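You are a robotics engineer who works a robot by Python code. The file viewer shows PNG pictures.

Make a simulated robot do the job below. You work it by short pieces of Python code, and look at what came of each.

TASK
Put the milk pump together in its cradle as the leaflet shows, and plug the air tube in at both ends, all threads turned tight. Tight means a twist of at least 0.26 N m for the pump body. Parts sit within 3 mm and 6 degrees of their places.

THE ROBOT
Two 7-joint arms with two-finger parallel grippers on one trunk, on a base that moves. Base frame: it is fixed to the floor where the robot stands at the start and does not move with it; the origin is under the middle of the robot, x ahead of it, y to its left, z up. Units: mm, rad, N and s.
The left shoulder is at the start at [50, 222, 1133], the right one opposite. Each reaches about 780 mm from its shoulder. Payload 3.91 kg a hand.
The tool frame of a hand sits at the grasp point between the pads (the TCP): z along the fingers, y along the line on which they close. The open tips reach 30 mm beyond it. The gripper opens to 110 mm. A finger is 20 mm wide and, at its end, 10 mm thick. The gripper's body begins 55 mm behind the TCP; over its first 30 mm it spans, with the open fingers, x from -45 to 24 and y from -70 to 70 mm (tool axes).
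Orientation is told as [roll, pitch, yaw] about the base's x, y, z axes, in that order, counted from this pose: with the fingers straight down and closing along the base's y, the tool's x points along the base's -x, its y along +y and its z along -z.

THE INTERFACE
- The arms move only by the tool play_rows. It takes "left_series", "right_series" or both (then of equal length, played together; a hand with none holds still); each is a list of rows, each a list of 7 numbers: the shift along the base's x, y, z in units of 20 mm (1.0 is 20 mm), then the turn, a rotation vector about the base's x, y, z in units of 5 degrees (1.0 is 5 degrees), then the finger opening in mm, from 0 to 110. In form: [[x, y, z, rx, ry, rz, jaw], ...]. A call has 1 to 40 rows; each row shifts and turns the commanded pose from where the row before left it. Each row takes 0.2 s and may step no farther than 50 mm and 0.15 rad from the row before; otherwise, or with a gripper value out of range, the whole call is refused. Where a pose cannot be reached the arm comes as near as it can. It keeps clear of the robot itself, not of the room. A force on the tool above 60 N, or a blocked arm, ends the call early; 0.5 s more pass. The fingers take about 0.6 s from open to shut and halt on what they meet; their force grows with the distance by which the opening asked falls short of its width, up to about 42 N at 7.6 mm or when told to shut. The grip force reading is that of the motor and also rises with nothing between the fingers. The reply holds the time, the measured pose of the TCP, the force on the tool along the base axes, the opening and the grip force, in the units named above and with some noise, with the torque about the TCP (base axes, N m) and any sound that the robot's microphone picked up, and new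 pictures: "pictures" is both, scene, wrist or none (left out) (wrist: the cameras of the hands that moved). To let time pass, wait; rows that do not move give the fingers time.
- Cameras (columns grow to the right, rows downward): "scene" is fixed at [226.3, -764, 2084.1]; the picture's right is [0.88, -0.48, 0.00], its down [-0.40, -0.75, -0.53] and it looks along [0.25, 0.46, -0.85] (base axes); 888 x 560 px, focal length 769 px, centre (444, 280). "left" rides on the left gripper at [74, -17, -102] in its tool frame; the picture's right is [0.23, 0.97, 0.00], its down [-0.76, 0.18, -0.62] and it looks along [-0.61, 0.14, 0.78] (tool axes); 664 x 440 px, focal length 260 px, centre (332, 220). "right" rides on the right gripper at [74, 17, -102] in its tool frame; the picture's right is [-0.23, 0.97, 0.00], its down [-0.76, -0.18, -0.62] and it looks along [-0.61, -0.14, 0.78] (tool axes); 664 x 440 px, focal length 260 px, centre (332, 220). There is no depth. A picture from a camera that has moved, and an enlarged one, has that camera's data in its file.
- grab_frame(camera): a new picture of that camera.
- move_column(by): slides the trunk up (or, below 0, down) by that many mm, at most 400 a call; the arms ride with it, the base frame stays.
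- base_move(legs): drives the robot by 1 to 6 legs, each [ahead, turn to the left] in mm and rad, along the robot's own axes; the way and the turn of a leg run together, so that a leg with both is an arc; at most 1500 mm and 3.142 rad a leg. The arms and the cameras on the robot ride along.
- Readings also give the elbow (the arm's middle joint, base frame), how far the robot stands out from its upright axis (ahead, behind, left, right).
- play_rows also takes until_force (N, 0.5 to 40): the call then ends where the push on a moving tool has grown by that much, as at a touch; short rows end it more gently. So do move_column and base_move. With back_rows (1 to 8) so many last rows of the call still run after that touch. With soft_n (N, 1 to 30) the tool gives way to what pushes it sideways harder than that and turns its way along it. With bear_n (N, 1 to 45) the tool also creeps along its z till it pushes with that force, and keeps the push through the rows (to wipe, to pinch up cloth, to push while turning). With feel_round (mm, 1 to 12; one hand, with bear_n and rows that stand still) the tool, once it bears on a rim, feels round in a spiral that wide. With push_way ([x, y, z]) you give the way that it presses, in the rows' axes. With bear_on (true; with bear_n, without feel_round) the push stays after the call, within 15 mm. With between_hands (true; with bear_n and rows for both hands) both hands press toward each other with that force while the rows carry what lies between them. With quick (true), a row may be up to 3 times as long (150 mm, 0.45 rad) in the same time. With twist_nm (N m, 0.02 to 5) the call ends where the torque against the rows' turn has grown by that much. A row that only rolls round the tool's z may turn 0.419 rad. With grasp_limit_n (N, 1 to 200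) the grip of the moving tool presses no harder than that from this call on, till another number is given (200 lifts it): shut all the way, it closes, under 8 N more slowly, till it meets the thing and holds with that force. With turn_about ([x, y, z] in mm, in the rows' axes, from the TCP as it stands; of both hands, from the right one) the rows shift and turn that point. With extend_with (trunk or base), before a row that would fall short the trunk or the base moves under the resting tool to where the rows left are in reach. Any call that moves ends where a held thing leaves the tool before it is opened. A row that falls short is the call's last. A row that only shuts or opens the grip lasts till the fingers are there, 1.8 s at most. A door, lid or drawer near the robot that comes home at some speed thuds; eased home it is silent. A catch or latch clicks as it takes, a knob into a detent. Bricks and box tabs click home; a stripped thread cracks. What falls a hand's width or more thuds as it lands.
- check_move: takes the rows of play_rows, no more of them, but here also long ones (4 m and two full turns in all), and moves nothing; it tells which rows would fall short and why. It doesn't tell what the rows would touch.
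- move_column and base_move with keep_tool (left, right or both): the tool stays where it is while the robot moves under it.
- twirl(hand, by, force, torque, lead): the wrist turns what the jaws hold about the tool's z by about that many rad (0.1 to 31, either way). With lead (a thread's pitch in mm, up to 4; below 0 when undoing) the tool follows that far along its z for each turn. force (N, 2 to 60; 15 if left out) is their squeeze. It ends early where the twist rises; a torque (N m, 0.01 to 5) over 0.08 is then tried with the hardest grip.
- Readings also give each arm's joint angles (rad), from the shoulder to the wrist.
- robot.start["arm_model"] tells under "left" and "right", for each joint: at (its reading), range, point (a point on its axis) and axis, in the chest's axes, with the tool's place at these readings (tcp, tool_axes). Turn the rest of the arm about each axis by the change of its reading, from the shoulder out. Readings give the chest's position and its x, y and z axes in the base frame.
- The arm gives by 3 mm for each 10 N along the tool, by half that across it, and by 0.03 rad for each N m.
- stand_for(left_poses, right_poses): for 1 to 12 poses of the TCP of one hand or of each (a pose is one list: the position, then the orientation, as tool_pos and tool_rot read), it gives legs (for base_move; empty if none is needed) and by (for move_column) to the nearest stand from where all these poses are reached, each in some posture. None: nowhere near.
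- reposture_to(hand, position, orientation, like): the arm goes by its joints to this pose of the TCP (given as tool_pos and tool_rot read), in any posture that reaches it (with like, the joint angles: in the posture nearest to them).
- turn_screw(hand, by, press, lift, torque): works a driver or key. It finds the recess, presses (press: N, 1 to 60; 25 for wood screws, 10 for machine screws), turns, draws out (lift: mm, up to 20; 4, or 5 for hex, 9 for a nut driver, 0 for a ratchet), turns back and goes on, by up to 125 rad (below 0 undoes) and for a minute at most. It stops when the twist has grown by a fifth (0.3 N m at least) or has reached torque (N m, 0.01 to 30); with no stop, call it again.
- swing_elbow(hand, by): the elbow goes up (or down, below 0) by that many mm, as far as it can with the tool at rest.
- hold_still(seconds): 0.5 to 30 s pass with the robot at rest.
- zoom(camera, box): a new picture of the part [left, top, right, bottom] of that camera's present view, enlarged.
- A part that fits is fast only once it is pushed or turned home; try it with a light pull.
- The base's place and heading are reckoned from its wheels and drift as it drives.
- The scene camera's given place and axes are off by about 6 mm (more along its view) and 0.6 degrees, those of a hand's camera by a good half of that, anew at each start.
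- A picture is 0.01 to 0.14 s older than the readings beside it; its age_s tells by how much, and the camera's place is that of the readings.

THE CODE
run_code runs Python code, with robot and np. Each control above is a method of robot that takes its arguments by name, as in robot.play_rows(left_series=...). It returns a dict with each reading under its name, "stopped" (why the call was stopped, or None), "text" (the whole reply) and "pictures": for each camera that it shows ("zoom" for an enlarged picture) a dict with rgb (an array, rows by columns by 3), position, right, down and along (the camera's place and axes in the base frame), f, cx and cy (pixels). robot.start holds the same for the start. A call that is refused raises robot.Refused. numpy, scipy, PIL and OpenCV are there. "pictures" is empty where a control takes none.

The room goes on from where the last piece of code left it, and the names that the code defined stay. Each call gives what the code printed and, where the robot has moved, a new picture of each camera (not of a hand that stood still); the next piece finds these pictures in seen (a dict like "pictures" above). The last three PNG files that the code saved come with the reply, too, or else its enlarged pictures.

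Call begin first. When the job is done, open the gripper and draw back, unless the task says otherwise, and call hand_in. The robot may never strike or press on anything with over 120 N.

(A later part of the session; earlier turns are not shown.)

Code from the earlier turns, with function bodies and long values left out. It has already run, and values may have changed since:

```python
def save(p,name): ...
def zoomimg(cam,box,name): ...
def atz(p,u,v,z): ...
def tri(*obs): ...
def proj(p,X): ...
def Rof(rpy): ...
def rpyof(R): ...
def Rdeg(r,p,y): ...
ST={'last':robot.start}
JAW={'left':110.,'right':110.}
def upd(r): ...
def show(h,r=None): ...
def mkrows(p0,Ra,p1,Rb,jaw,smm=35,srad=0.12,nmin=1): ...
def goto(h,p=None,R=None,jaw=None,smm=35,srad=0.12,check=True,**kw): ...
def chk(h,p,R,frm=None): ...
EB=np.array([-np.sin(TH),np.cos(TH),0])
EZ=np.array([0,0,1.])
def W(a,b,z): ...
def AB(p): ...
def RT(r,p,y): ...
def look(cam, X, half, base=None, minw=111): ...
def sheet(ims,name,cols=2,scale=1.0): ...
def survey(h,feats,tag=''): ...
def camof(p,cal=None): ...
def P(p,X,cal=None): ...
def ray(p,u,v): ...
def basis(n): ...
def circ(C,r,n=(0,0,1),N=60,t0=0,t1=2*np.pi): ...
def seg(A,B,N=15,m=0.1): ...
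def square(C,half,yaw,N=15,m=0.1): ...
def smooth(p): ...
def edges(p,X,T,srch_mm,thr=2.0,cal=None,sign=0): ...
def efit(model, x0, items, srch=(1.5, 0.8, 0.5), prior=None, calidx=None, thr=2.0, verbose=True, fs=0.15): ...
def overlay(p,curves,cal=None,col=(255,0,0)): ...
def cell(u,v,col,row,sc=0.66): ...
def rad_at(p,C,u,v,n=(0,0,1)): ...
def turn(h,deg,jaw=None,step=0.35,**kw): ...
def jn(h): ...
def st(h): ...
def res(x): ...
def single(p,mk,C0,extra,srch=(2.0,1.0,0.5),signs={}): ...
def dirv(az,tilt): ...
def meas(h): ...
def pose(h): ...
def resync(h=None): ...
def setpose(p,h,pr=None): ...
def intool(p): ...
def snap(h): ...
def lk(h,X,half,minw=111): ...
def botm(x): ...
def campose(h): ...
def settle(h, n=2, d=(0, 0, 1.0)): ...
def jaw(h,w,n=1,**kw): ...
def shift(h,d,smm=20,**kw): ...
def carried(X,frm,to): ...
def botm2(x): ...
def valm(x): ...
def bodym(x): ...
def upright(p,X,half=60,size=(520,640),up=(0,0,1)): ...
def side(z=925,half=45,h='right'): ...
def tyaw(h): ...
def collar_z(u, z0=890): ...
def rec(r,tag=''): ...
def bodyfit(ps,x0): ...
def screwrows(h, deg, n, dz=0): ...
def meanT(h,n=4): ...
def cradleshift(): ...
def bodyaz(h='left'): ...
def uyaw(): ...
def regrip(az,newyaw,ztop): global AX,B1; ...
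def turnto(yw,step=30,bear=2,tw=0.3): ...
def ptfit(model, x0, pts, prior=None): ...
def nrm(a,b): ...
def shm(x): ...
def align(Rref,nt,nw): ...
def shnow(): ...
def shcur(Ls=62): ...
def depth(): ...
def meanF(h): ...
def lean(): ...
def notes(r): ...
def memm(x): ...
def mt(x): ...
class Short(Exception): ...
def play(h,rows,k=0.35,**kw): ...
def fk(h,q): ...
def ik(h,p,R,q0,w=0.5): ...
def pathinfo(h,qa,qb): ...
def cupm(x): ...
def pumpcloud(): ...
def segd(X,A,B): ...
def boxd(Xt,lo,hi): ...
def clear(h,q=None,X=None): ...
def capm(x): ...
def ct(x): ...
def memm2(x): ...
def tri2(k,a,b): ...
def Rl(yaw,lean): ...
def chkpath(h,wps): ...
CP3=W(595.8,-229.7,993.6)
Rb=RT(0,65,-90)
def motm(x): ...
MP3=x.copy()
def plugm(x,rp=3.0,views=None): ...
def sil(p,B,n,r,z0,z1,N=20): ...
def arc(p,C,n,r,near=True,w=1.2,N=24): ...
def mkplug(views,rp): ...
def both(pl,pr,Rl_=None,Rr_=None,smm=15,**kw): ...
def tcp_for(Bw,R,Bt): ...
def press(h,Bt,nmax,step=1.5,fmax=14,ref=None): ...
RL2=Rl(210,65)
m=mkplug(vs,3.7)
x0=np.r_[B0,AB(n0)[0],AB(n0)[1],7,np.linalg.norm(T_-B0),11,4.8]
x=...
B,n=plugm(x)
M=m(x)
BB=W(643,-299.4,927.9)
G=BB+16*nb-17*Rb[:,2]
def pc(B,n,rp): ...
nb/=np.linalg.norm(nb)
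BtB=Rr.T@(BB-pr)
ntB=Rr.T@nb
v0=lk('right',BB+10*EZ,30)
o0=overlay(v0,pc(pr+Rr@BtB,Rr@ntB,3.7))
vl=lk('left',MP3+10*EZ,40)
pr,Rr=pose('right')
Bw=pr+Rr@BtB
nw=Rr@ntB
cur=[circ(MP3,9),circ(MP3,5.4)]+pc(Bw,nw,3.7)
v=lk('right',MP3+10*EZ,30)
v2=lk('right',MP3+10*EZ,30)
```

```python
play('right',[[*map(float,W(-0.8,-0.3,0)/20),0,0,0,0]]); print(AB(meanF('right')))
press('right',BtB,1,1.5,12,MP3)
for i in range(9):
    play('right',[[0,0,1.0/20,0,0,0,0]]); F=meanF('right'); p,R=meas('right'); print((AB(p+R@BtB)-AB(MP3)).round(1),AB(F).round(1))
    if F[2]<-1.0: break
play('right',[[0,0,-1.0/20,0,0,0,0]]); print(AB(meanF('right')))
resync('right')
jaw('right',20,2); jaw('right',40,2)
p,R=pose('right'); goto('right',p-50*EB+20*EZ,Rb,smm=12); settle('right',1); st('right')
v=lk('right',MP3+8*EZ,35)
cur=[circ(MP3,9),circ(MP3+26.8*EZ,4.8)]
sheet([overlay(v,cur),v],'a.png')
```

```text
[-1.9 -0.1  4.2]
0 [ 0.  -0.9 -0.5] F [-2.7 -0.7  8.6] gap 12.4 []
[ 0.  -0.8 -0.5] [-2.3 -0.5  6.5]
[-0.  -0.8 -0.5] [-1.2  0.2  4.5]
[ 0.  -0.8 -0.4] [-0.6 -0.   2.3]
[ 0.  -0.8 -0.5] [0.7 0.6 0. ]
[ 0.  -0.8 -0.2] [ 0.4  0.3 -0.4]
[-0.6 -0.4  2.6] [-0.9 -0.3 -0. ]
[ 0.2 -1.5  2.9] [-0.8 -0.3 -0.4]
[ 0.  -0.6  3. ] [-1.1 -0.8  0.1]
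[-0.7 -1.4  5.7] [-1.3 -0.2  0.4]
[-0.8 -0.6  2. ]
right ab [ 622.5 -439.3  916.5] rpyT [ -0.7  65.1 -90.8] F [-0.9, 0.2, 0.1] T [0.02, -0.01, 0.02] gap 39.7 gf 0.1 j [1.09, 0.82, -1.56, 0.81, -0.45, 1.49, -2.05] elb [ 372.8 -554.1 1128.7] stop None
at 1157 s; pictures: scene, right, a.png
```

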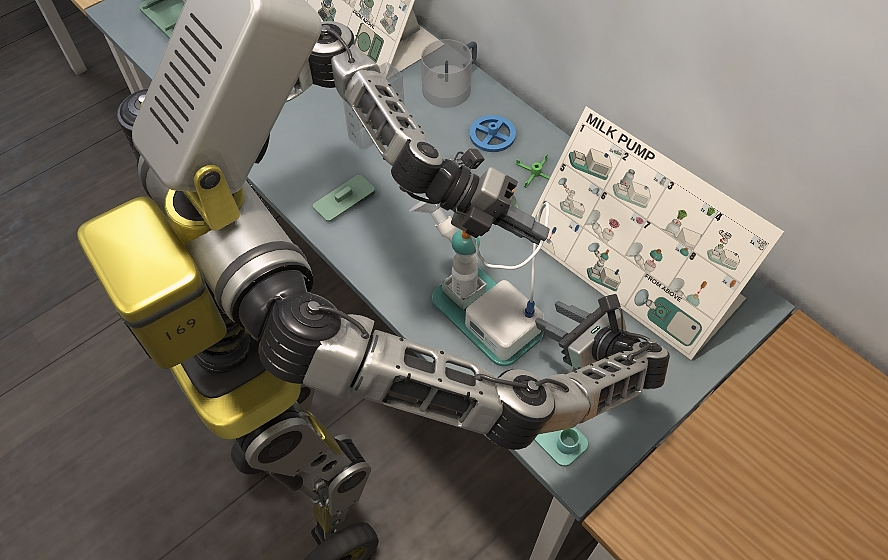

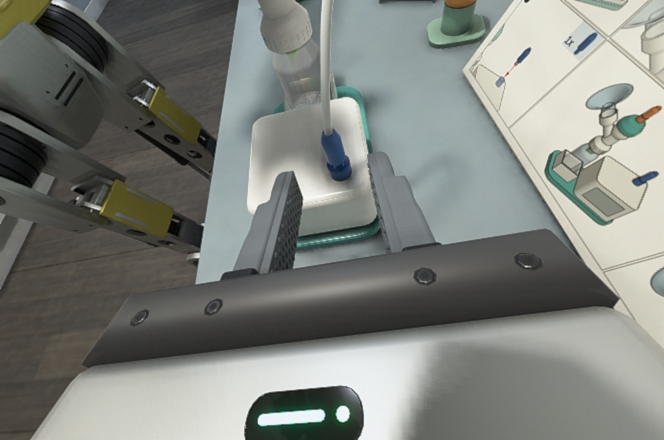

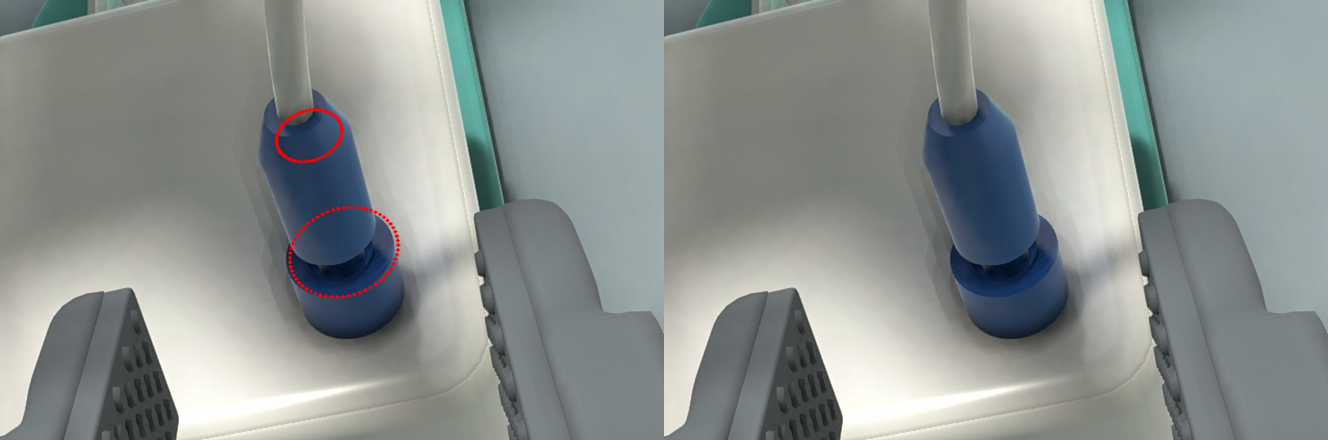

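```python
_upd0=upd
def upd(r):
    for l in r.get('text','').split('\n'):
        if 'heard' in l: print('   >>',l)
    return _upd0(r)
VQ=[v]
for p,R in [(W(590,-425,905),RT(0,72,-105)),(W(655,-425,905),RT(0,72,-80))]:
    goto('right',p,R,jaw=80,smm=20); settle('right',2); VQ.append(lk('right',MP3+10*EZ,28))
m=mkplug(VQ,3.7); x0=np.r_[MP3+4.5*EZ,0,0,6.9,26.8,10.7,4.8]
x=efit(m,x0,[(p,f'{k}{i}') for i,p in enumerate(VQ) for k in 'sbt'],srch=(1.5,0.8,0.5),prior=lambda x:np.array([x[5]-6.9,x[6]-26.8,x[7]-10.8,x[8]-4.7])*3.0)
B,n=plugm(x); print(AB(B)-AB(MP3),np.degrees(AB(n)[:2]),x[5:])
M=m(x); sheet([overlay(p,[M[f'{k}{i}'] for k in 'sbt']+[circ(MP3,9)]) for i,p in enumerate(VQ)]+[VQ[1]],'a.png')
print(ST['last']['text'])
```

```text
right ab [ 638.4 -423.   906.1] rpyT [  0.   72.1 -86. ] F [0.4, 0.1, 0.0] T [0.02, 0.01, 0.01] gap 79.8 gf 0.0 j [1.07, 0.45, -1.6, 0.16, -0.36, 1.86, -2.22] elb [ 431.  -474.5 1096.1] stop None
Traceback (most recent call last):
  File "code128", line 8, in <module>
    goto('right',p,R,jaw=80,smm=20); settle('right',2); VQ.append(lk('right',MP3+10*EZ,28))
    ~~~~^^^^^^^^^^^^^^^^^^^^^^^^^^^
  File "code5", line 32, in goto
    return play(h,rows,**kw)
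  File "code72", line 9, in play
    st(h); raise Short(str(notes(r)))
           ^^^^^^^^^^^^^^^^^^^^^^^^^^
Short: ['right hand out of reach, approached as far as the arm can: row 4 (row 4: the arm is stretched; short by 15.0 mm and 0.105 rad)']
at 1162 s; pictures: scene, right, 1811_zoom.png
```

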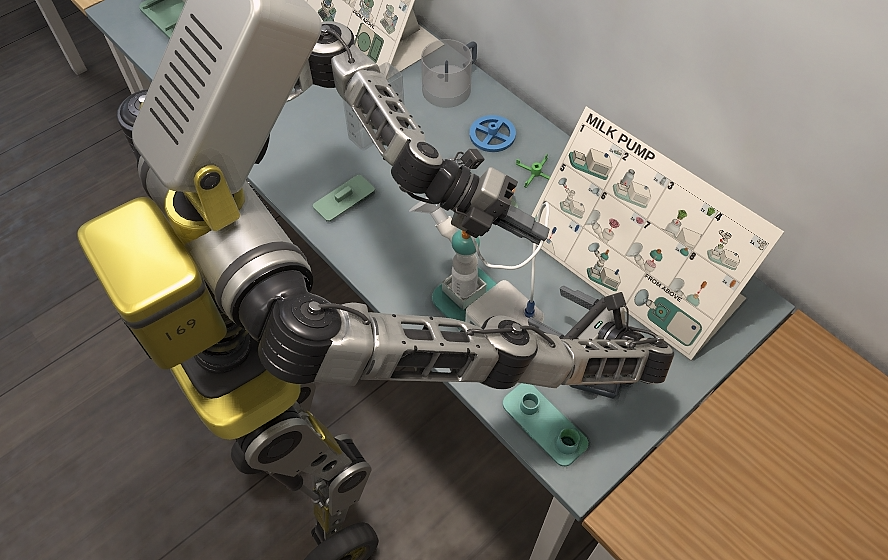

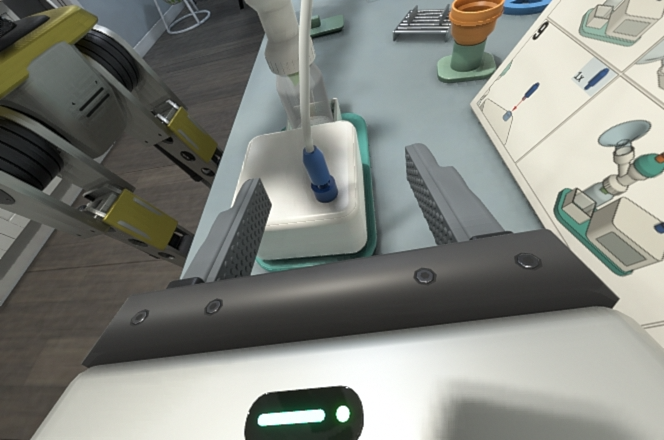

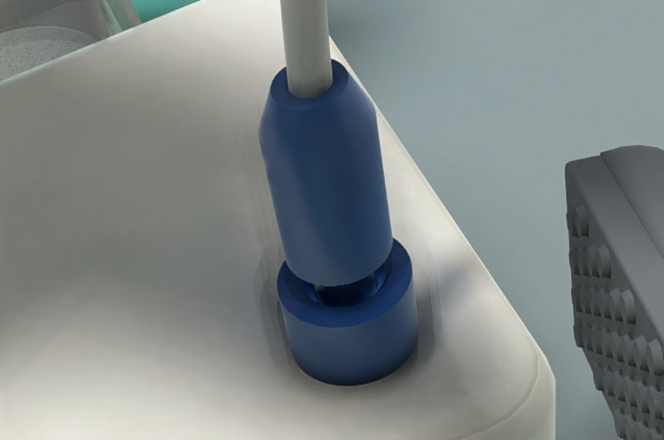

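```python
resync('right'); VQ.append(lk('right',MP3+10*EZ,28))
goto('right',W(623,-425,915),Rb,jaw=40,smm=8,srad=0.04); settle('right',2); st('right'); VQ.append(lk('right',MP3+10*EZ,28))
m=mkplug(VQ,3.7); x0=np.r_[MP3+4.5*EZ,0,0,6.9,26.8,10.7,4.8]
x=efit(m,x0,[(p,f'{k}{i}') for i,p in enumerate(VQ) for k in 'sbt'],srch=(1.5,0.8,0.5),prior=lambda x:np.array([x[5]-6.9,x[6]-26.8,x[7]-10.8,x[8]-4.7])*3.0)
B,n=plugm(x); print(AB(B)-AB(MP3),np.degrees(AB(n)[:2]),x[5:])
M=m(x); sheet([overlay(p,[M[f'{k}{i}'] for k in 'sbt']+[circ(MP3,9)]) for i,p in enumerate(VQ)],'a.png')
```

```text
right ab [ 623.4 -426.8  914.2] rpyT [  0.2  65.2 -89.7] F [0.2, -1.0, -0.2] T [0.0, 0.01, -0.02] gap 39.9 gf 0.0 j [1.1, 0.81, -1.6, 0.84, -0.42, 1.45, -2.06] elb [ 373.4 -553.1 1130.8] stop None
efit n/med mm [(40, 0.14), (24, 0.28), (22, 0.06), (40, 0.06), (24, 0.17), (18, 0.22), (40, 0.37), (18, 0.26), (12, 0.29), (20, 0.49), (17, 0.26), (19, 0.22)]
[-0.2 -1.9  7.7] [-1.1 -0.8] [ 6.8 26.8 10.8  4.7]
at 1164 s; pictures: scene, right, a.png
```

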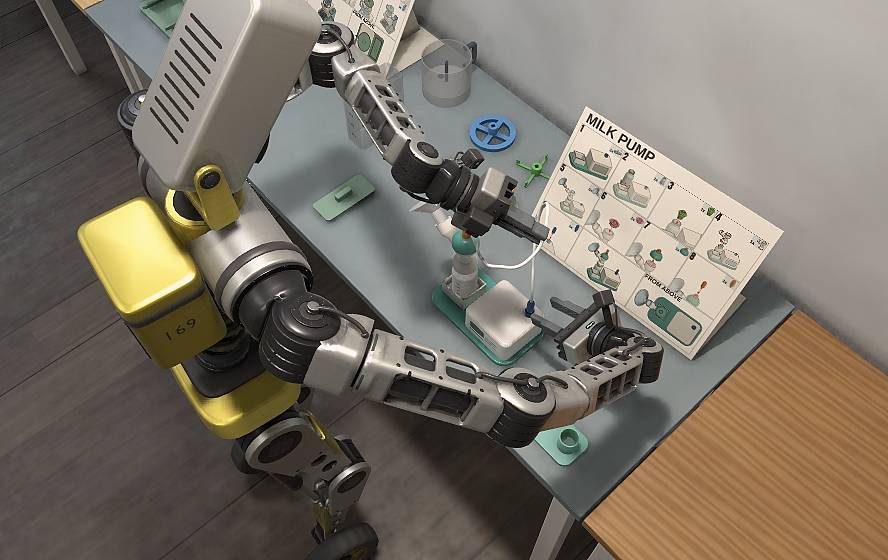

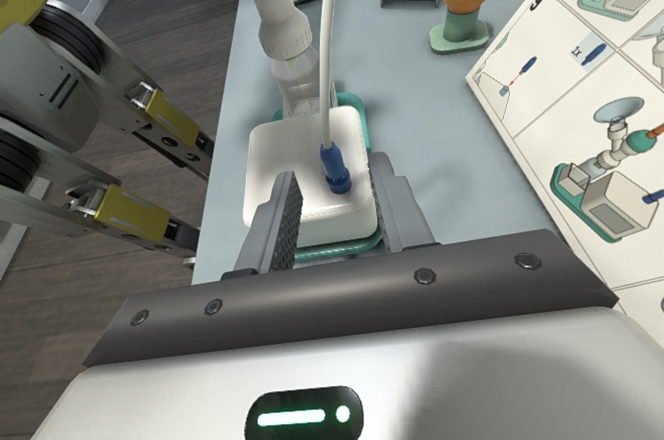

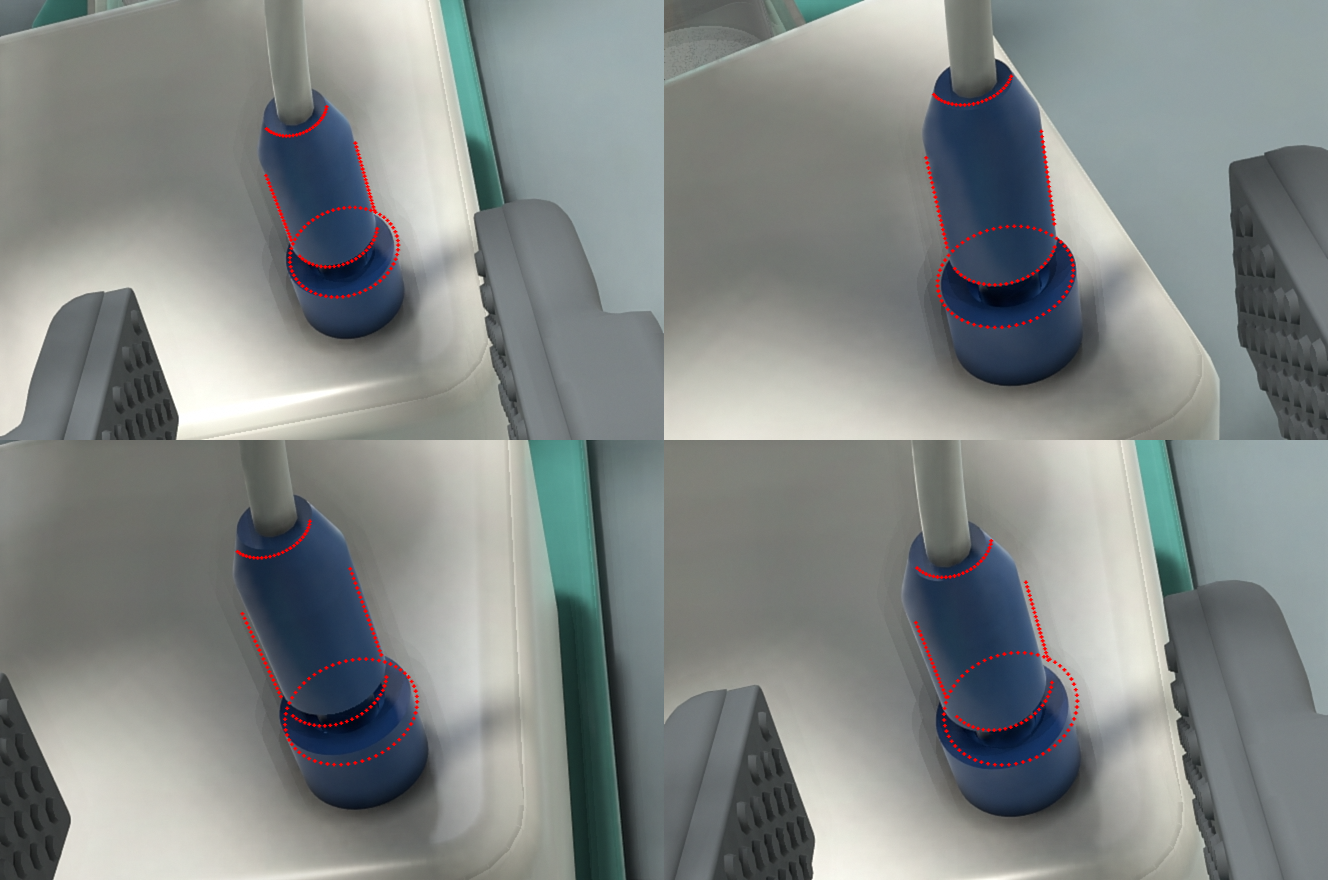

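```python
G=tcp_for(W(623.0,-373.2,867.9+5.5),Rb,BtB)
goto('right',G-20*EB+4*EZ,Rb,smm=10); goto('right',G,Rb,smm=6); settle('right',2); goto('right',G,Rb)
va=lk('right',MP3+12*EZ,28)
jaw('right',22,1); jaw('right',0,8,grasp_limit_n=25); st('right'); print(AB(meanF('right')))
vb=lk('right',MP3+12*EZ,28)
pr,Rr=pose('right'); cur=[circ(MP3,9)]+pc(pr+Rr@BtB,Rr@ntB,3.7)
sheet([overlay(va,cur),overlay(vb,cur)],'a.png'); print(ST['last']['text'])
```

```text
right ab [ 623.1 -388.4  897.6] rpyT [  0.1  65.  -89.9] F [0.3, 0.5, -0.3] T [0.0, -0.04, 0.03] gap 13.0 gf 24.5 j [1.06, 0.8, -1.59, 0.96, -0.44, 1.32, -2.03] elb [ 371.7 -550.8 1122.7] stop None
[0.1 0.1 0.2]
clock: 1171.8
left_tool_pos: [654.3, -227.4, 1155.1]
left_tool_rot: [1.134, 0.007, -2.385]
left_contact_force: [0.5, 0.6, 0.1]
left_mean force: [-0.21, 0.16, -0.06]
left_wrist_torque: [0.02, 0.01, -0.02]
left_finger_gap: 4.2
left_grasp_force: 26.3
left_joint angles: [1.559, 0.024, -1.545, 1.744, -2.553, 0.904, 2.716]
left_elbow: [525.1, 186.6, 1223.7]
right_tool_pos: [694.3, -236.1, 897.4]
right_tool_rot: [0.0, 1.135, -1.343]
right_contact_force: [0.3, -0.8, 0.4]
right_mean force: [0.05, 0.12, 0.21]
right_wrist_torque: [0.02, 0.01, 0.02]
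right_finger_gap: 13.0
right_grasp_force: 24.4
right_joint angles: [1.061, 0.803, -1.588, 0.955, -0.44, 1.321, -2.03]
right_elbow: [487.7, -451.4, 1122.7]
trunk travel left (down, up): [-471.0, 12.0]
robot x, y, heading: [201.2, -59.5, 0.1]
stands out: [541.0, 293.0, 293.0, 481.0]
chest position: [203.0, -58.1, 1229.4]
chest axes: [[0.9946, 0.1038, 0.0], [-0.1038, 0.9946, 0.0], [0.0, 0.0, 1.0]]
at 1172 s; pictures: scene, right, a.png
```

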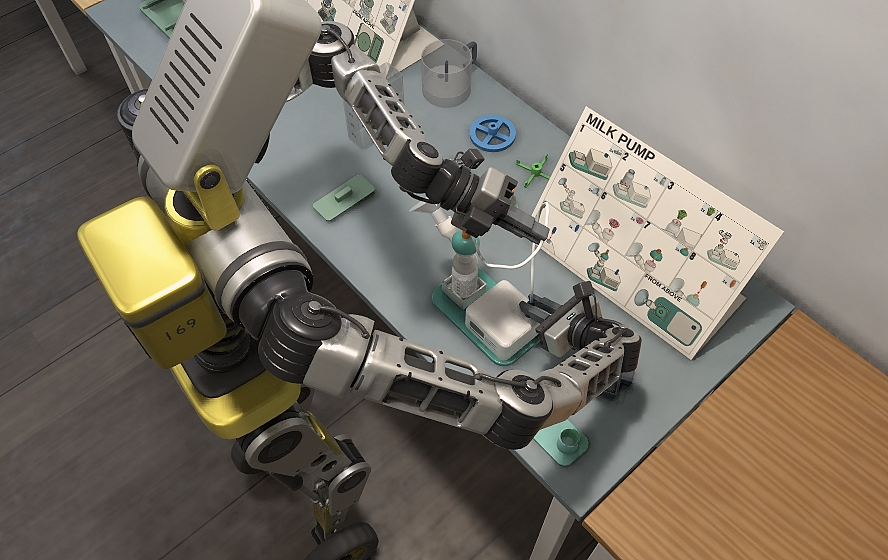

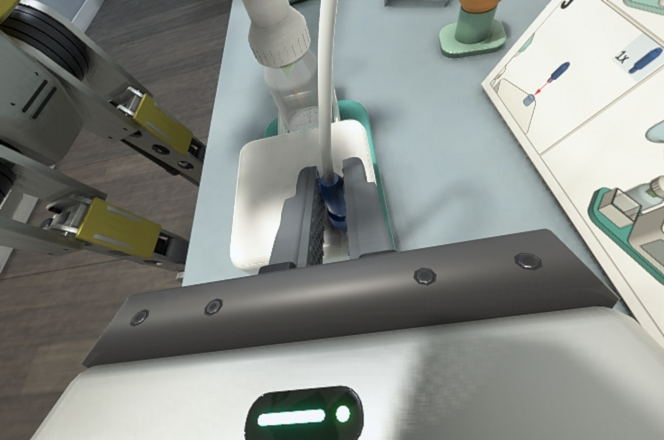

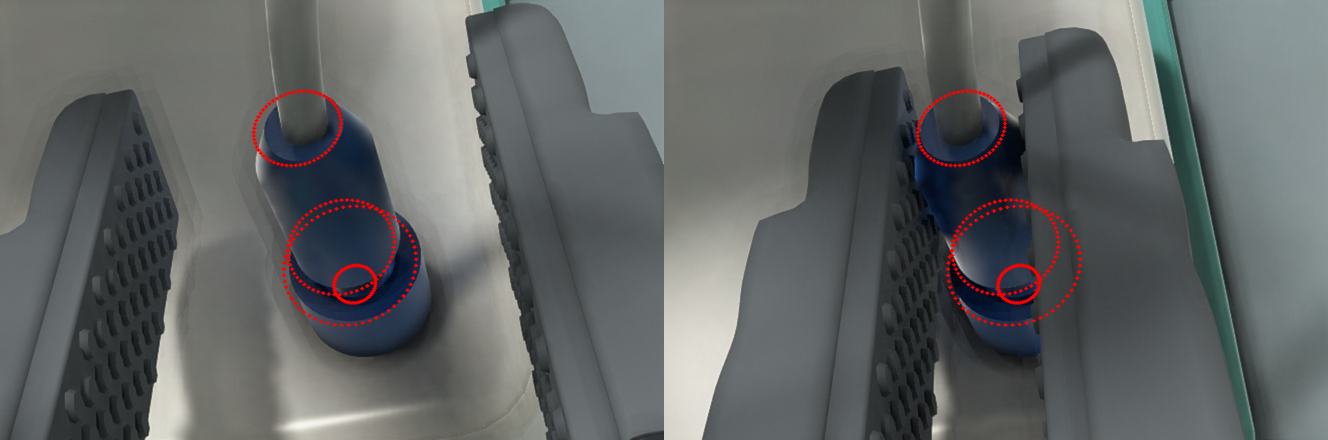

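```python
def stepz(h,Bt,ref,dz,F,k=0.35):
    d=np.array([k*F[0],k*F[1],dz]); d[:2]=np.where(np.abs(F[:2])>0.5,d[:2],0)
    r=play(h,[[*map(float,d/20),0,0,0,JAW[h]]]); r2=upd(robot.hold_still(seconds=0.5)); F=np.array(r2[h+'_mean force']); p,R=meas(h)
    heard=[l for l in (r['text']+'\n'+r2['text']).split('\n') if 'heard' in l]
    print((AB(p+R@Bt)-AB(ref)).round(1),'F',AB(F).round(1),'T',AB(r2[h+'_wrist_torque']).round(2).tolist(),heard)
    return F,heard
F=np.zeros(3)
for i in range(12):
    F,hd=stepz('right',BtB,MP3,-1.3,F)
    if hd or F[2]>12: break
va=lk('right',MP3+12*EZ,28); sheet([va],'a.png',cols=1)
```

```text
[-1.1 -0.4  5.6] F [-0.4 -0.1  2.4] T [0.02, 0.01, -0.02] []
[-1.1 -0.4  5.3] F [-0.5 -0.1  4.2] T [0.04, 0.04, 0.0] []
[0.1 0.2 4.6] F [-1.  -0.   5.7] T [0.06, 0.01, 0.02] []
[ 0.8 -1.8  4.9] F [-0.6 -0.8  6.8] T [0.09, 0.03, 0.0] []
[ 0.7 -1.4  3.2] F [0.9 0.7 6.1] T [0.08, -0.02, -0.02] []
[-0.3 -1.5  1.1] F [-0.6 -0.   5.9] T [0.09, 0.05, -0.01] []
[-0.2 -1.2  0.1] F [-0.1 -1.1  6.3] T [0.06, -0.02, -0.01] []
[-0.2 -1.3  0.1] F [ 0.5 -0.2  8.7] T [0.12, -0.04, 0.02] []
[ 0.1 -1.2 -0.1] F [-2.9 -1.  11.7] T [0.12, 0.08, 0.04] []
[ 0.1 -1.2 -0.1] F [-1.2 -0.6 12.8] T [0.13, 0.04, 0.03] []
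at 1181 s; pictures: scene, right, a.png
```

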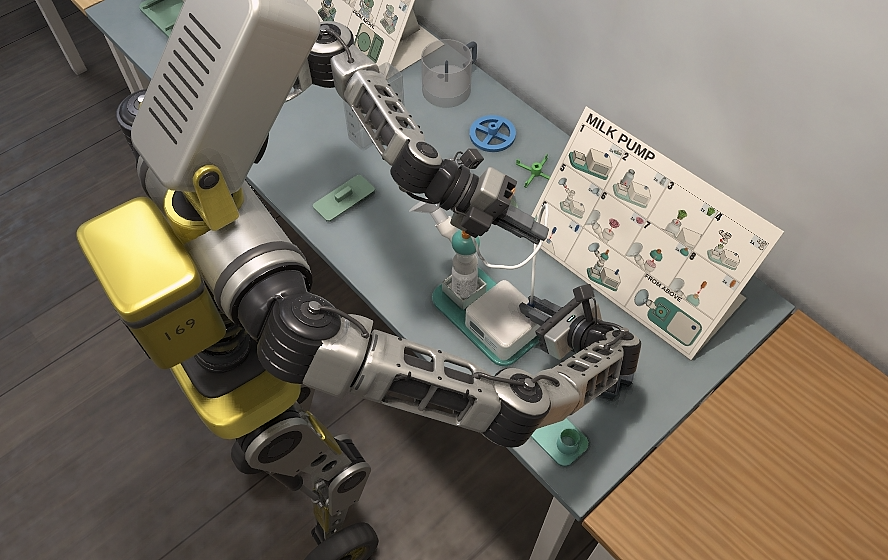

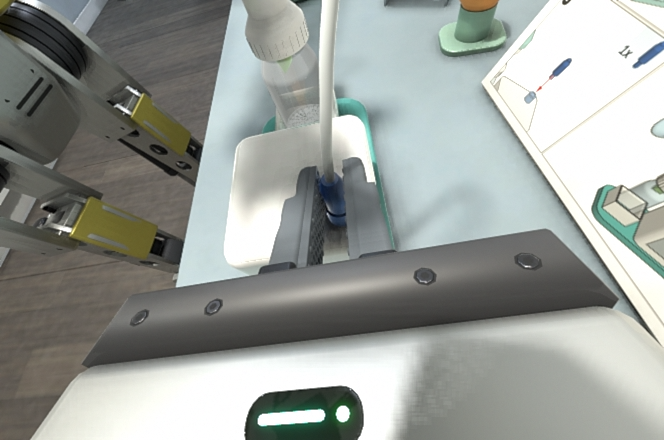

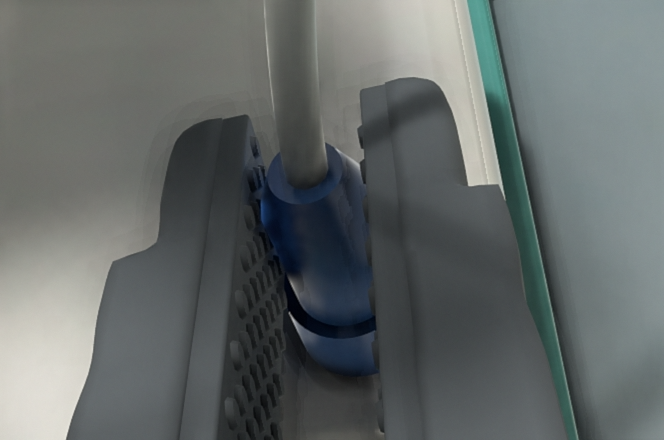

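```python
for i in range(12):
    F,hd=stepz('right',BtB,MP3,+1.2 if F[2]>2 else 0.8,F,k=0.25)
    p,R=meas('right'); dz=(p+R@BtB-MP3)[2]
    if F[2]<-2.0 or dz>2.5: break
vb=lk('right',MP3+12*EZ,28); sheet([va,vb],'a.png')
```

```text
[ 0.1 -1.2 -0.1] F [1.2 0.8 9.8] T [0.17, 0.03, 0.0] []
[-0.1 -1.2 -0.1] F [ 0.4 -0.1  8.6] T [0.18, -0.03, -0.03] []
[-0.  -1.2 -0.1] F [1.2 0.2 6.3] T [0.11, -0.02, 0.0] []
[-0.  -1.2 -0.1] F [2.  0.3 4.5] T [0.08, -0.07, -0.03] []
[-0.  -1.2  0. ] F [1.6 1.8 1.5] T [0.08, -0.03, -0.05] []
[-0.  -1.2 -0. ] F [0.5 0.2 3.2] T [0.04, -0.01, -0.03] []
[-0.  -1.2 -0. ] F [1.2 0.6 0.1] T [0.01, -0.02, -0.01] []
[ 0.5 -1.3  2.2] F [-0.3 -0.6 -0.4] T [-0.12, 0.04, 0.02] []
[ 0.2 -1.   3. ] F [-1.  -0.4 -0.2] T [-0.07, 0.03, 0.0] []
at 1190 s; pictures: scene, a.png
```

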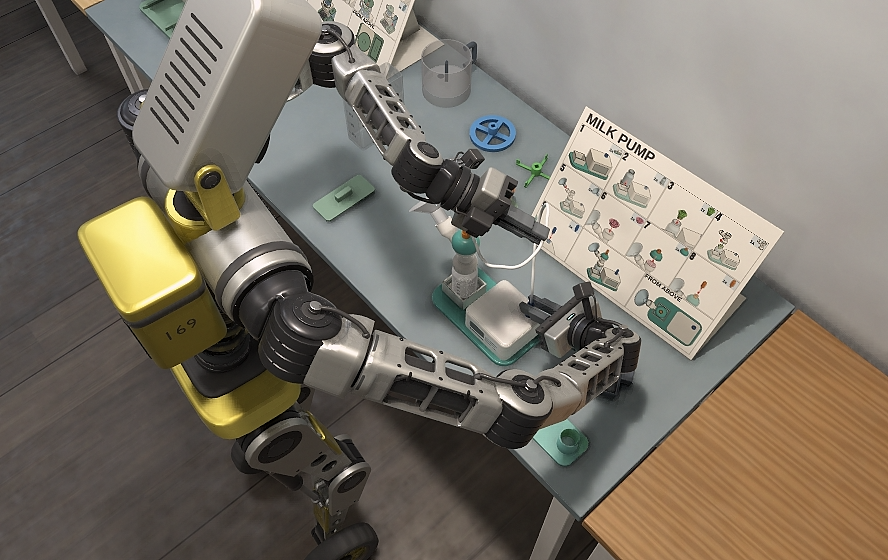

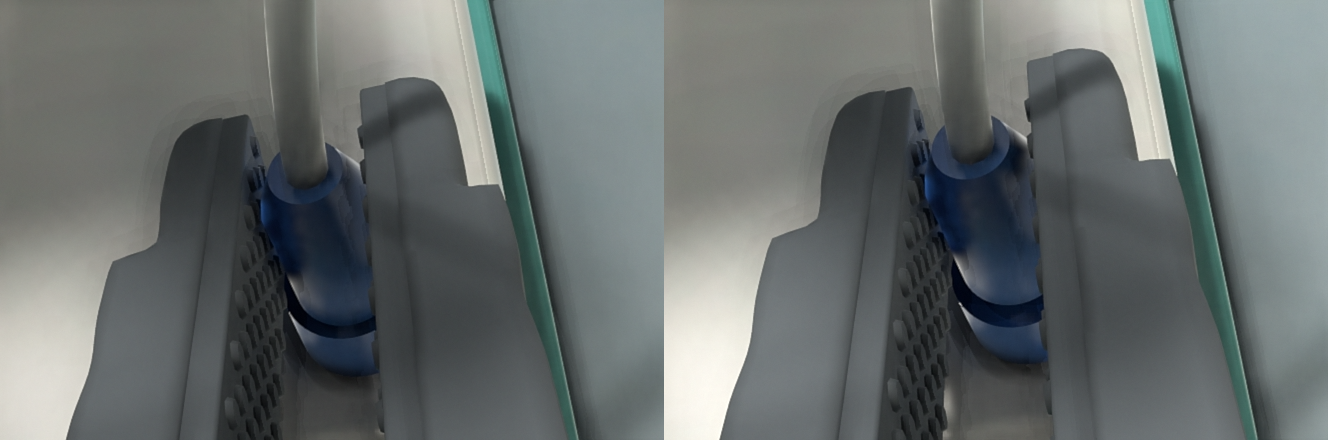

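```python
for i in range(5):
    F,hd=stepz('right',BtB,MP3,+3.0,F,k=0.25)
settle('right',2); st('right'); st('left')
v=lk('right',MP3+12*EZ,28); pr,Rr=pose('right'); Bw=pr+Rr@BtB; print(AB(Bw)-AB(MP3))
cur=[circ(MP3,9),circ(MP3,5.4)]+pc(Bw,Rr@ntB,3.7)
sheet([overlay(v,cur),v],'a.png')
```

```text
>> heard: pop
['heard: pop']
[-0.2 -0.7  9.1] F [-1.2 -0.3  1.8] T [0.0, 0.05, 0.01] ['heard: pop']
[ 0.8 -1.9 10.8] F [1.2 1.1 0.7] T [0.03, -0.07, -0.03] []
[-0.2 -1.3 11.2] F [ 0.3 -0.1 -0.4] T [0.01, -0.02, 0.02] []
[-0.6 -1.1 14.5] F [ 0.1  0.2 -0.2] T [-0.01, 0.01, 0.0] []
[ 0.5 -0.9 17.7] F [-0.4  0.1 -0.4] T [0.02, 0.04, 0.05] []
right ab [ 622.7 -389.2  910. ] rpyT [ -0.1  64.9 -90. ] F [-1.1, 0.0, -1.0] T [0.0, -0.01, 0.03] gap 13.0 gf 24.6 j [1.08, 0.83, -1.57, 1.0, -0.45, 1.31, -2.0] elb [ 369.2 -558.7 1129.8] stop None
left ab [ 585.  -370.  1154.8] rpyT [  65.     0.1 -150. ] F [-0.1, 0.1, 0.0] T [0.03, 0.03, -0.02] gap 4.3 gf 26.0 j [1.56, 0.02, -1.54, 1.74, -2.55, 0.9, 2.72] elb [ 553.8   61.8 1223.7] stop None
[-0.6 -1.1 18.2]
at 1197 s; pictures: scene, right, a.png
```

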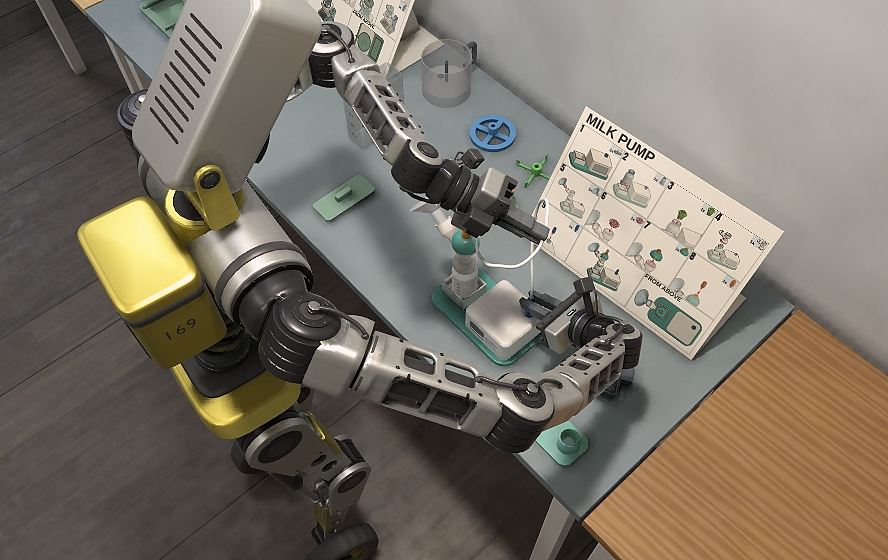

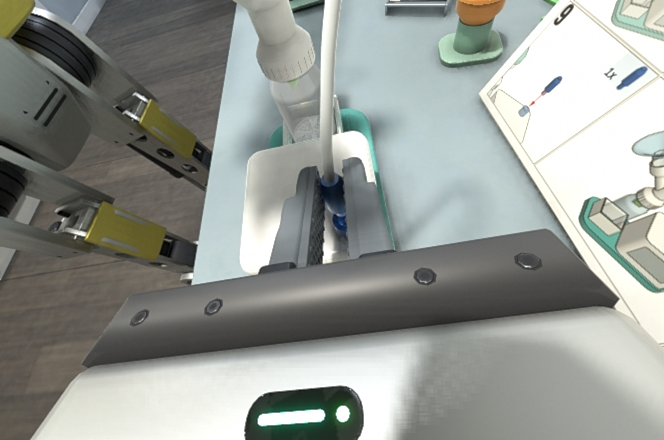

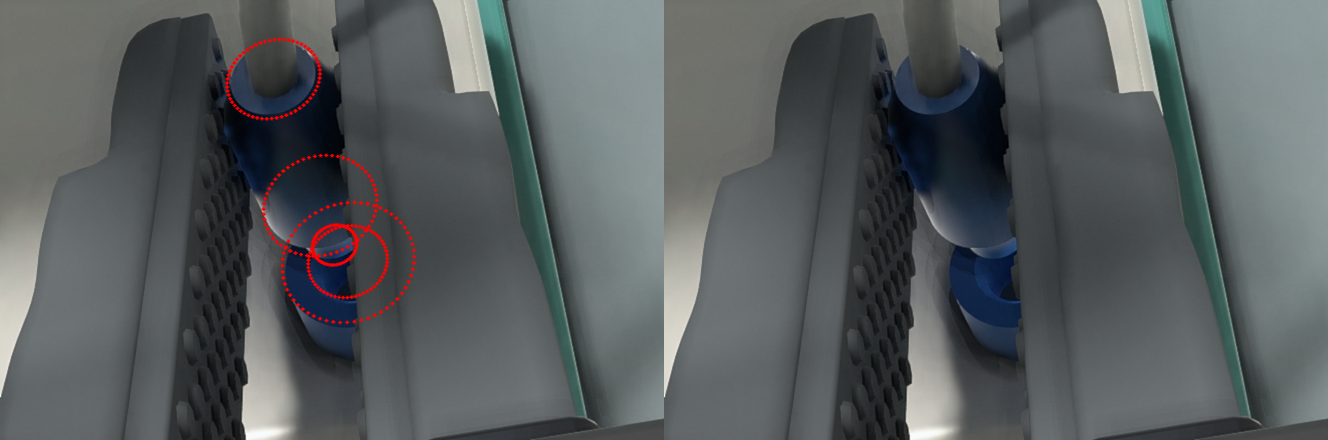

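```python
goto('right',tcp_for(W(623.0,-373.9,867.9+12),Rb,BtB),Rb,smm=6); settle('right',1)
F=np.zeros(3)
for i in range(16):
    F,hd=stepz('right',BtB,MP3,-1.3,F,k=0.25)
    if hd or F[2]>12: break
F,hd=stepz('right',BtB,MP3,-1.3,F,k=0.25)
va=lk('right',MP3+12*EZ,28); sheet([va],'a.png',cols=1)
```

```text
[ 0.1 -0.5 10.1] F [ 0.1  0.3 -0.4] T [0.02, -0.03, -0.02] []
[-0.1 -1.2  9.3] F [ 0.7 -0.8  0.6] T [-0.03, -0.02, 0.02] []
[-1.  0.  8.] F [ 0.1 -0.1  1.6] T [0.0, -0.04, 0.02] []
[0.1 0.3 8.1] F [ 0.5 -0.1  3.2] T [0.02, 0.01, -0.02] []
[-0.1 -1.9  7. ] F [ 0.1 -0.1  3.2] T [0.07, 0.02, 0.01] []
[ 0.1 -0.7  6.1] F [-0.2  0.3  4.3] T [0.07, -0.03, 0.03] []
[-0.4 -0.8  5.3] F [-0.5 -0.4  5.4] T [0.11, 0.06, -0.04] []
[ 0.1 -0.5  3.8] F [-1.2 -0.4  7.7] T [0.12, 0.01, -0.02] []
[-1.  -0.9  2.8] F [-1.5 -0.1  7.2] T [0.08, 0.06, 0.01] []
[ 0.  -0.6  0.3] F [1.5 0.3 5.2] T [0.1, -0.09, -0.01] []
   >> heard: snap
['heard: snap']
[-0.1 -0.1  1. ] F [ 0.5 -1.   5.9] T [0.08, -0.04, 0.0] ['heard: snap']
[-0.1 -0.1  0.9] F [-1.7 -0.5  9.2] T [0.12, 0.11, 0.02] []
at 1210 s; pictures: scene, right, a.png
```

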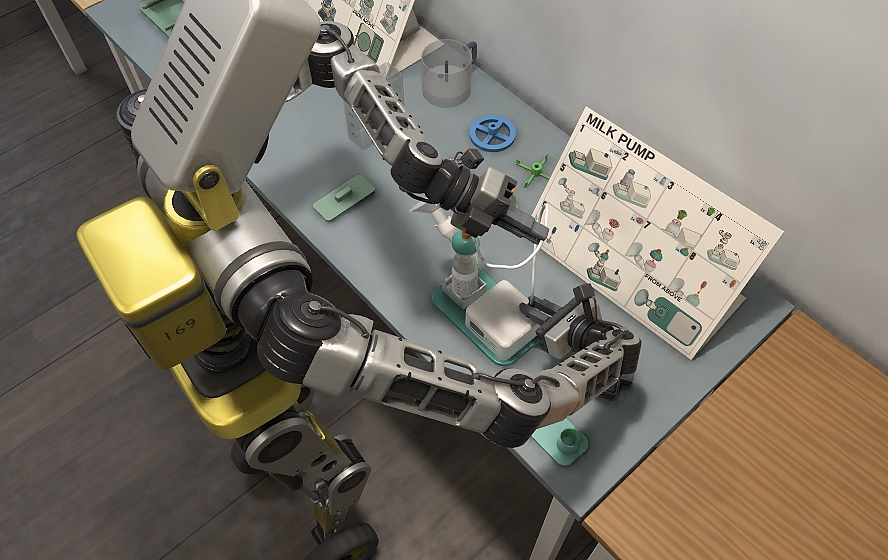

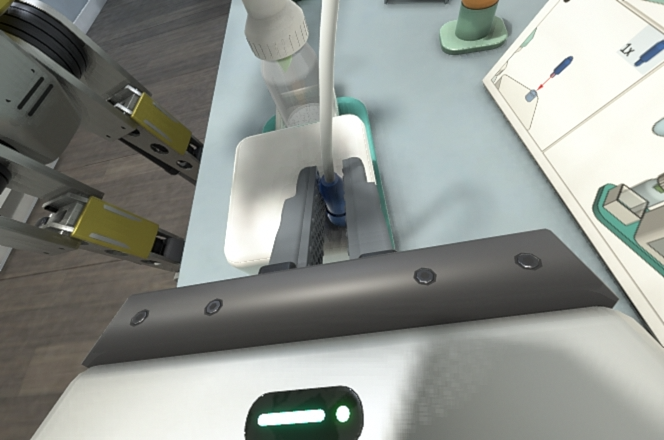

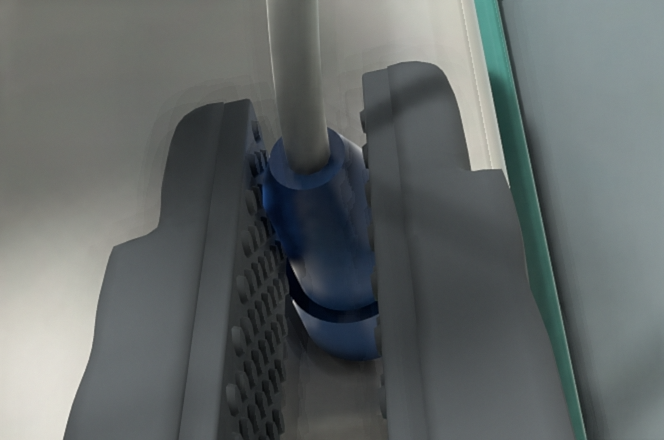

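```python
for i in range(6):
    F,hd=stepz('right',BtB,MP3,+1.0,F,k=0.15)
    if F[2]<3: break
resync('right'); jaw('right',20,2); jaw('right',50,2)
goto('right',W(622,-430,905),RT(0,68,-92),smm=10); settle('right',2); st('right')
w0=lk('right',MP3+10*EZ,28)
cur=[circ(MP3,9),circ(MP3+26.8*EZ,4.7)]
sheet([overlay(w0,cur),w0],'a.png')
```

```text
[-0.1 -0.1  0.9] F [0.3 1.2 6.4] T [0.1, 0.02, 0.03] []
[-0.  -0.1  1. ] F [1.  1.7 4. ] T [0.1, -0.01, 0.0] []
[-0.  -0.1  1. ] F [-0.6  0.5  4.8] T [0.06, -0.01, -0.01] []
[-0.1 -0.   1. ] F [-0.3  0.7  2.6] T [0.04, 0.03, 0.01] []
right ab [ 621.9 -430.7  904.2] rpyT [  0.4  67.6 -91.8] F [-0.1, 0.4, 1.2] T [0.02, -0.01, 0.01] gap 49.7 gf 0.1 j [1.03, 0.81, -1.52, 0.81, -0.42, 1.46, -2.08] elb [ 370.2 -555.2 1116.8] stop None
at 1218 s; pictures: scene, right, a.png
```

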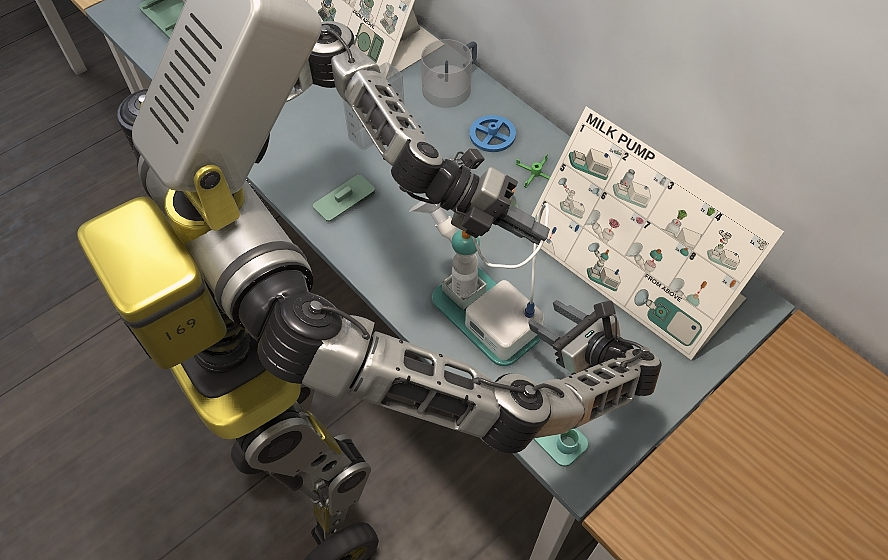

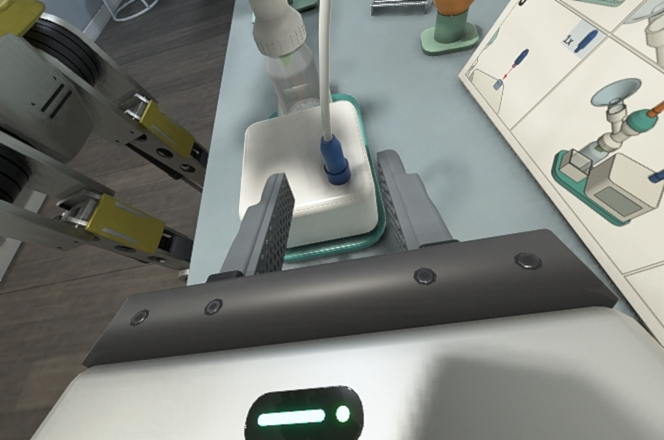

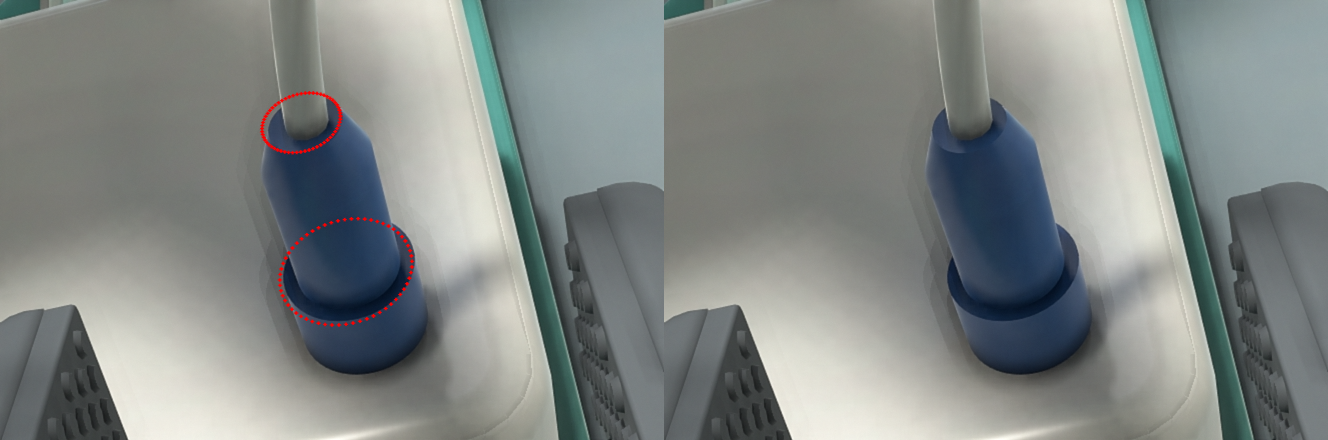

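```python
goto('left',W(590,-372,1180),RL2,smm=6)
box=w0['box']
def zz(): return dict(robot.zoom(camera='right',box=box)['pictures']['zoom'])
ims=[w0]
for i in range(22):
    play('left',[[0,0,2.0/20,0,0,0,0]]); F=meanF('left'); print(AB(pose('left')[0]).round(1),AB(F).round(2),ST['last']['left_finger_gap'])
    if np.linalg.norm(F)>1.3: break
ims.append(zz()); sheet(ims,'a.png')
```

```text
[ 589.6 -372.1 1182.1] [-0.   0.6 -0.1] 4.4
[ 590.  -372.  1183.8] [-0.1 -0.1 -0.1] 4.4
[ 589.8 -372.  1185.5] [-0.   0.1 -0.2] 4.4
[ 589.1 -372.7 1187.5] [0.  0.4 0.1] 4.4
[ 589.1 -372.7 1189.9] [-0.   0.2 -0.5] 4.1
[ 589.4 -372.4 1192. ] [-0.   0.1 -0.1] 4.1
[ 589.5 -372.4 1194. ] [ 0.1  0.1 -0.5] 4.1
[ 589.2 -372.4 1195.7] [0.2 0.2 0.1] 4.1
[ 589.3 -372.7 1198. ] [ 0.   0.3 -0.4] 4.1
[ 589.  -373.1 1200.1] [-0.1  0.6 -0.5] 4.1
[ 589.1 -373.3 1202.2] [ 0.3  0.3 -0.5] 4.1
[ 589.3 -373.5 1204. ] [-0.1  0.2 -0.3] 4.1
[ 589.6 -373.7 1205.8] [-0.4 -0.3 -0.5] 4.1
[ 589.7 -373.6 1207.6] [ 0.1  0.1 -0. ] 4.1
[ 589.7 -373.4 1209.6] [-0.4  0.2 -0.5] 4.1
[ 589.4 -373.  1211.5] [ 0.1 -0.  -0.6] 4.1
[ 589.6 -373.1 1213.3] [ 0.1  0.2 -1.1] 4.1
[ 589.6 -372.9 1215.1] [ 0.1  0.2 -0.6] 4.1
[ 589.7 -373.  1216.9] [ 0.5  0.1 -0.9] 4.1
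[ 590.  -372.9 1218.9] [ 0.4  0.1 -0.7] 4.1
[ 589.6 -372.6 1220.9] [-0.3  0.3 -1.2] 4.1
[ 589.9 -372.1 1223.2] [-0.3 -0.  -1.5] 4.1
at 1242 s; pictures: scene, left, a.png
```

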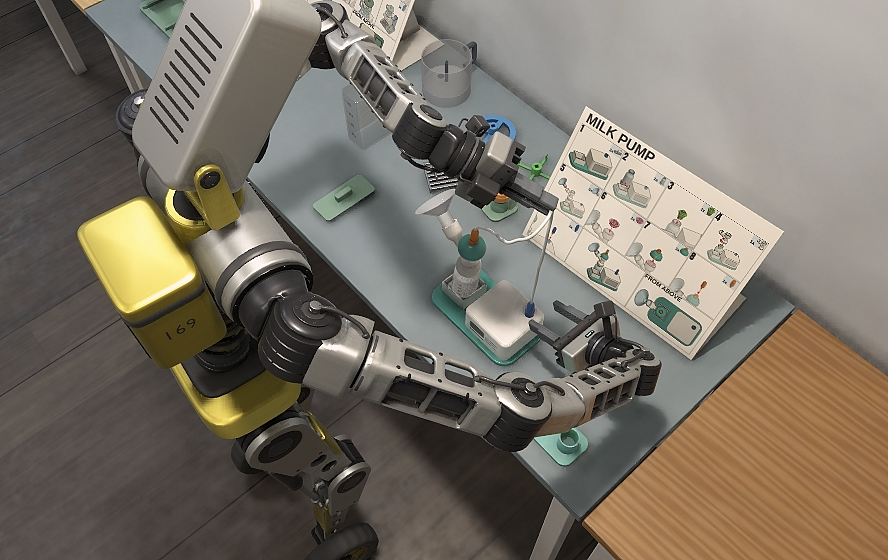

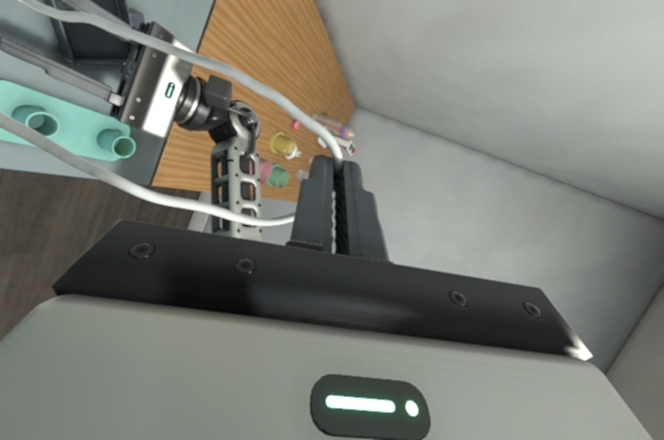

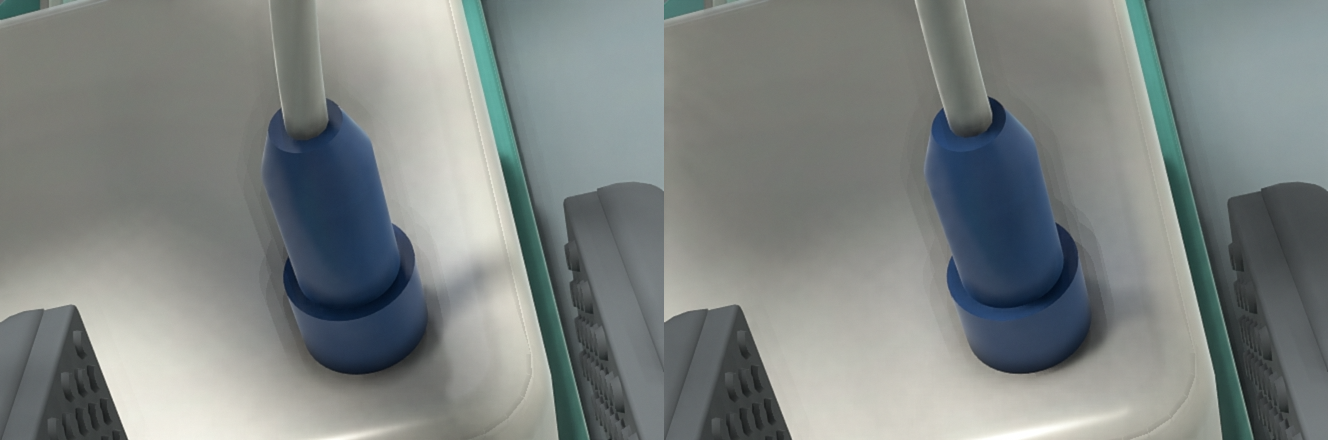

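```python
goto('left',W(590,-365,1195),RL2,smm=2)
goto('left',W(590,-345,1160),RL2,smm=4)
upd(robot.hold_still(seconds=1.5))
w1=zz()
goto('right',W(615,-440,985),RT(0,75,-90),smm=15); settle('right',2)
goto('right',W(615,-440,986),RT(0,75,-90))
w2=lk('right',CP3,45); w3=snap('right')
sheet([w1,overlay(w2,[circ(CP3,8),circ(CP3+26.8*EZ,4.7)]),w3],'a.png')
```

```text
at 1253 s; pictures: scene, right, left, a.png
```

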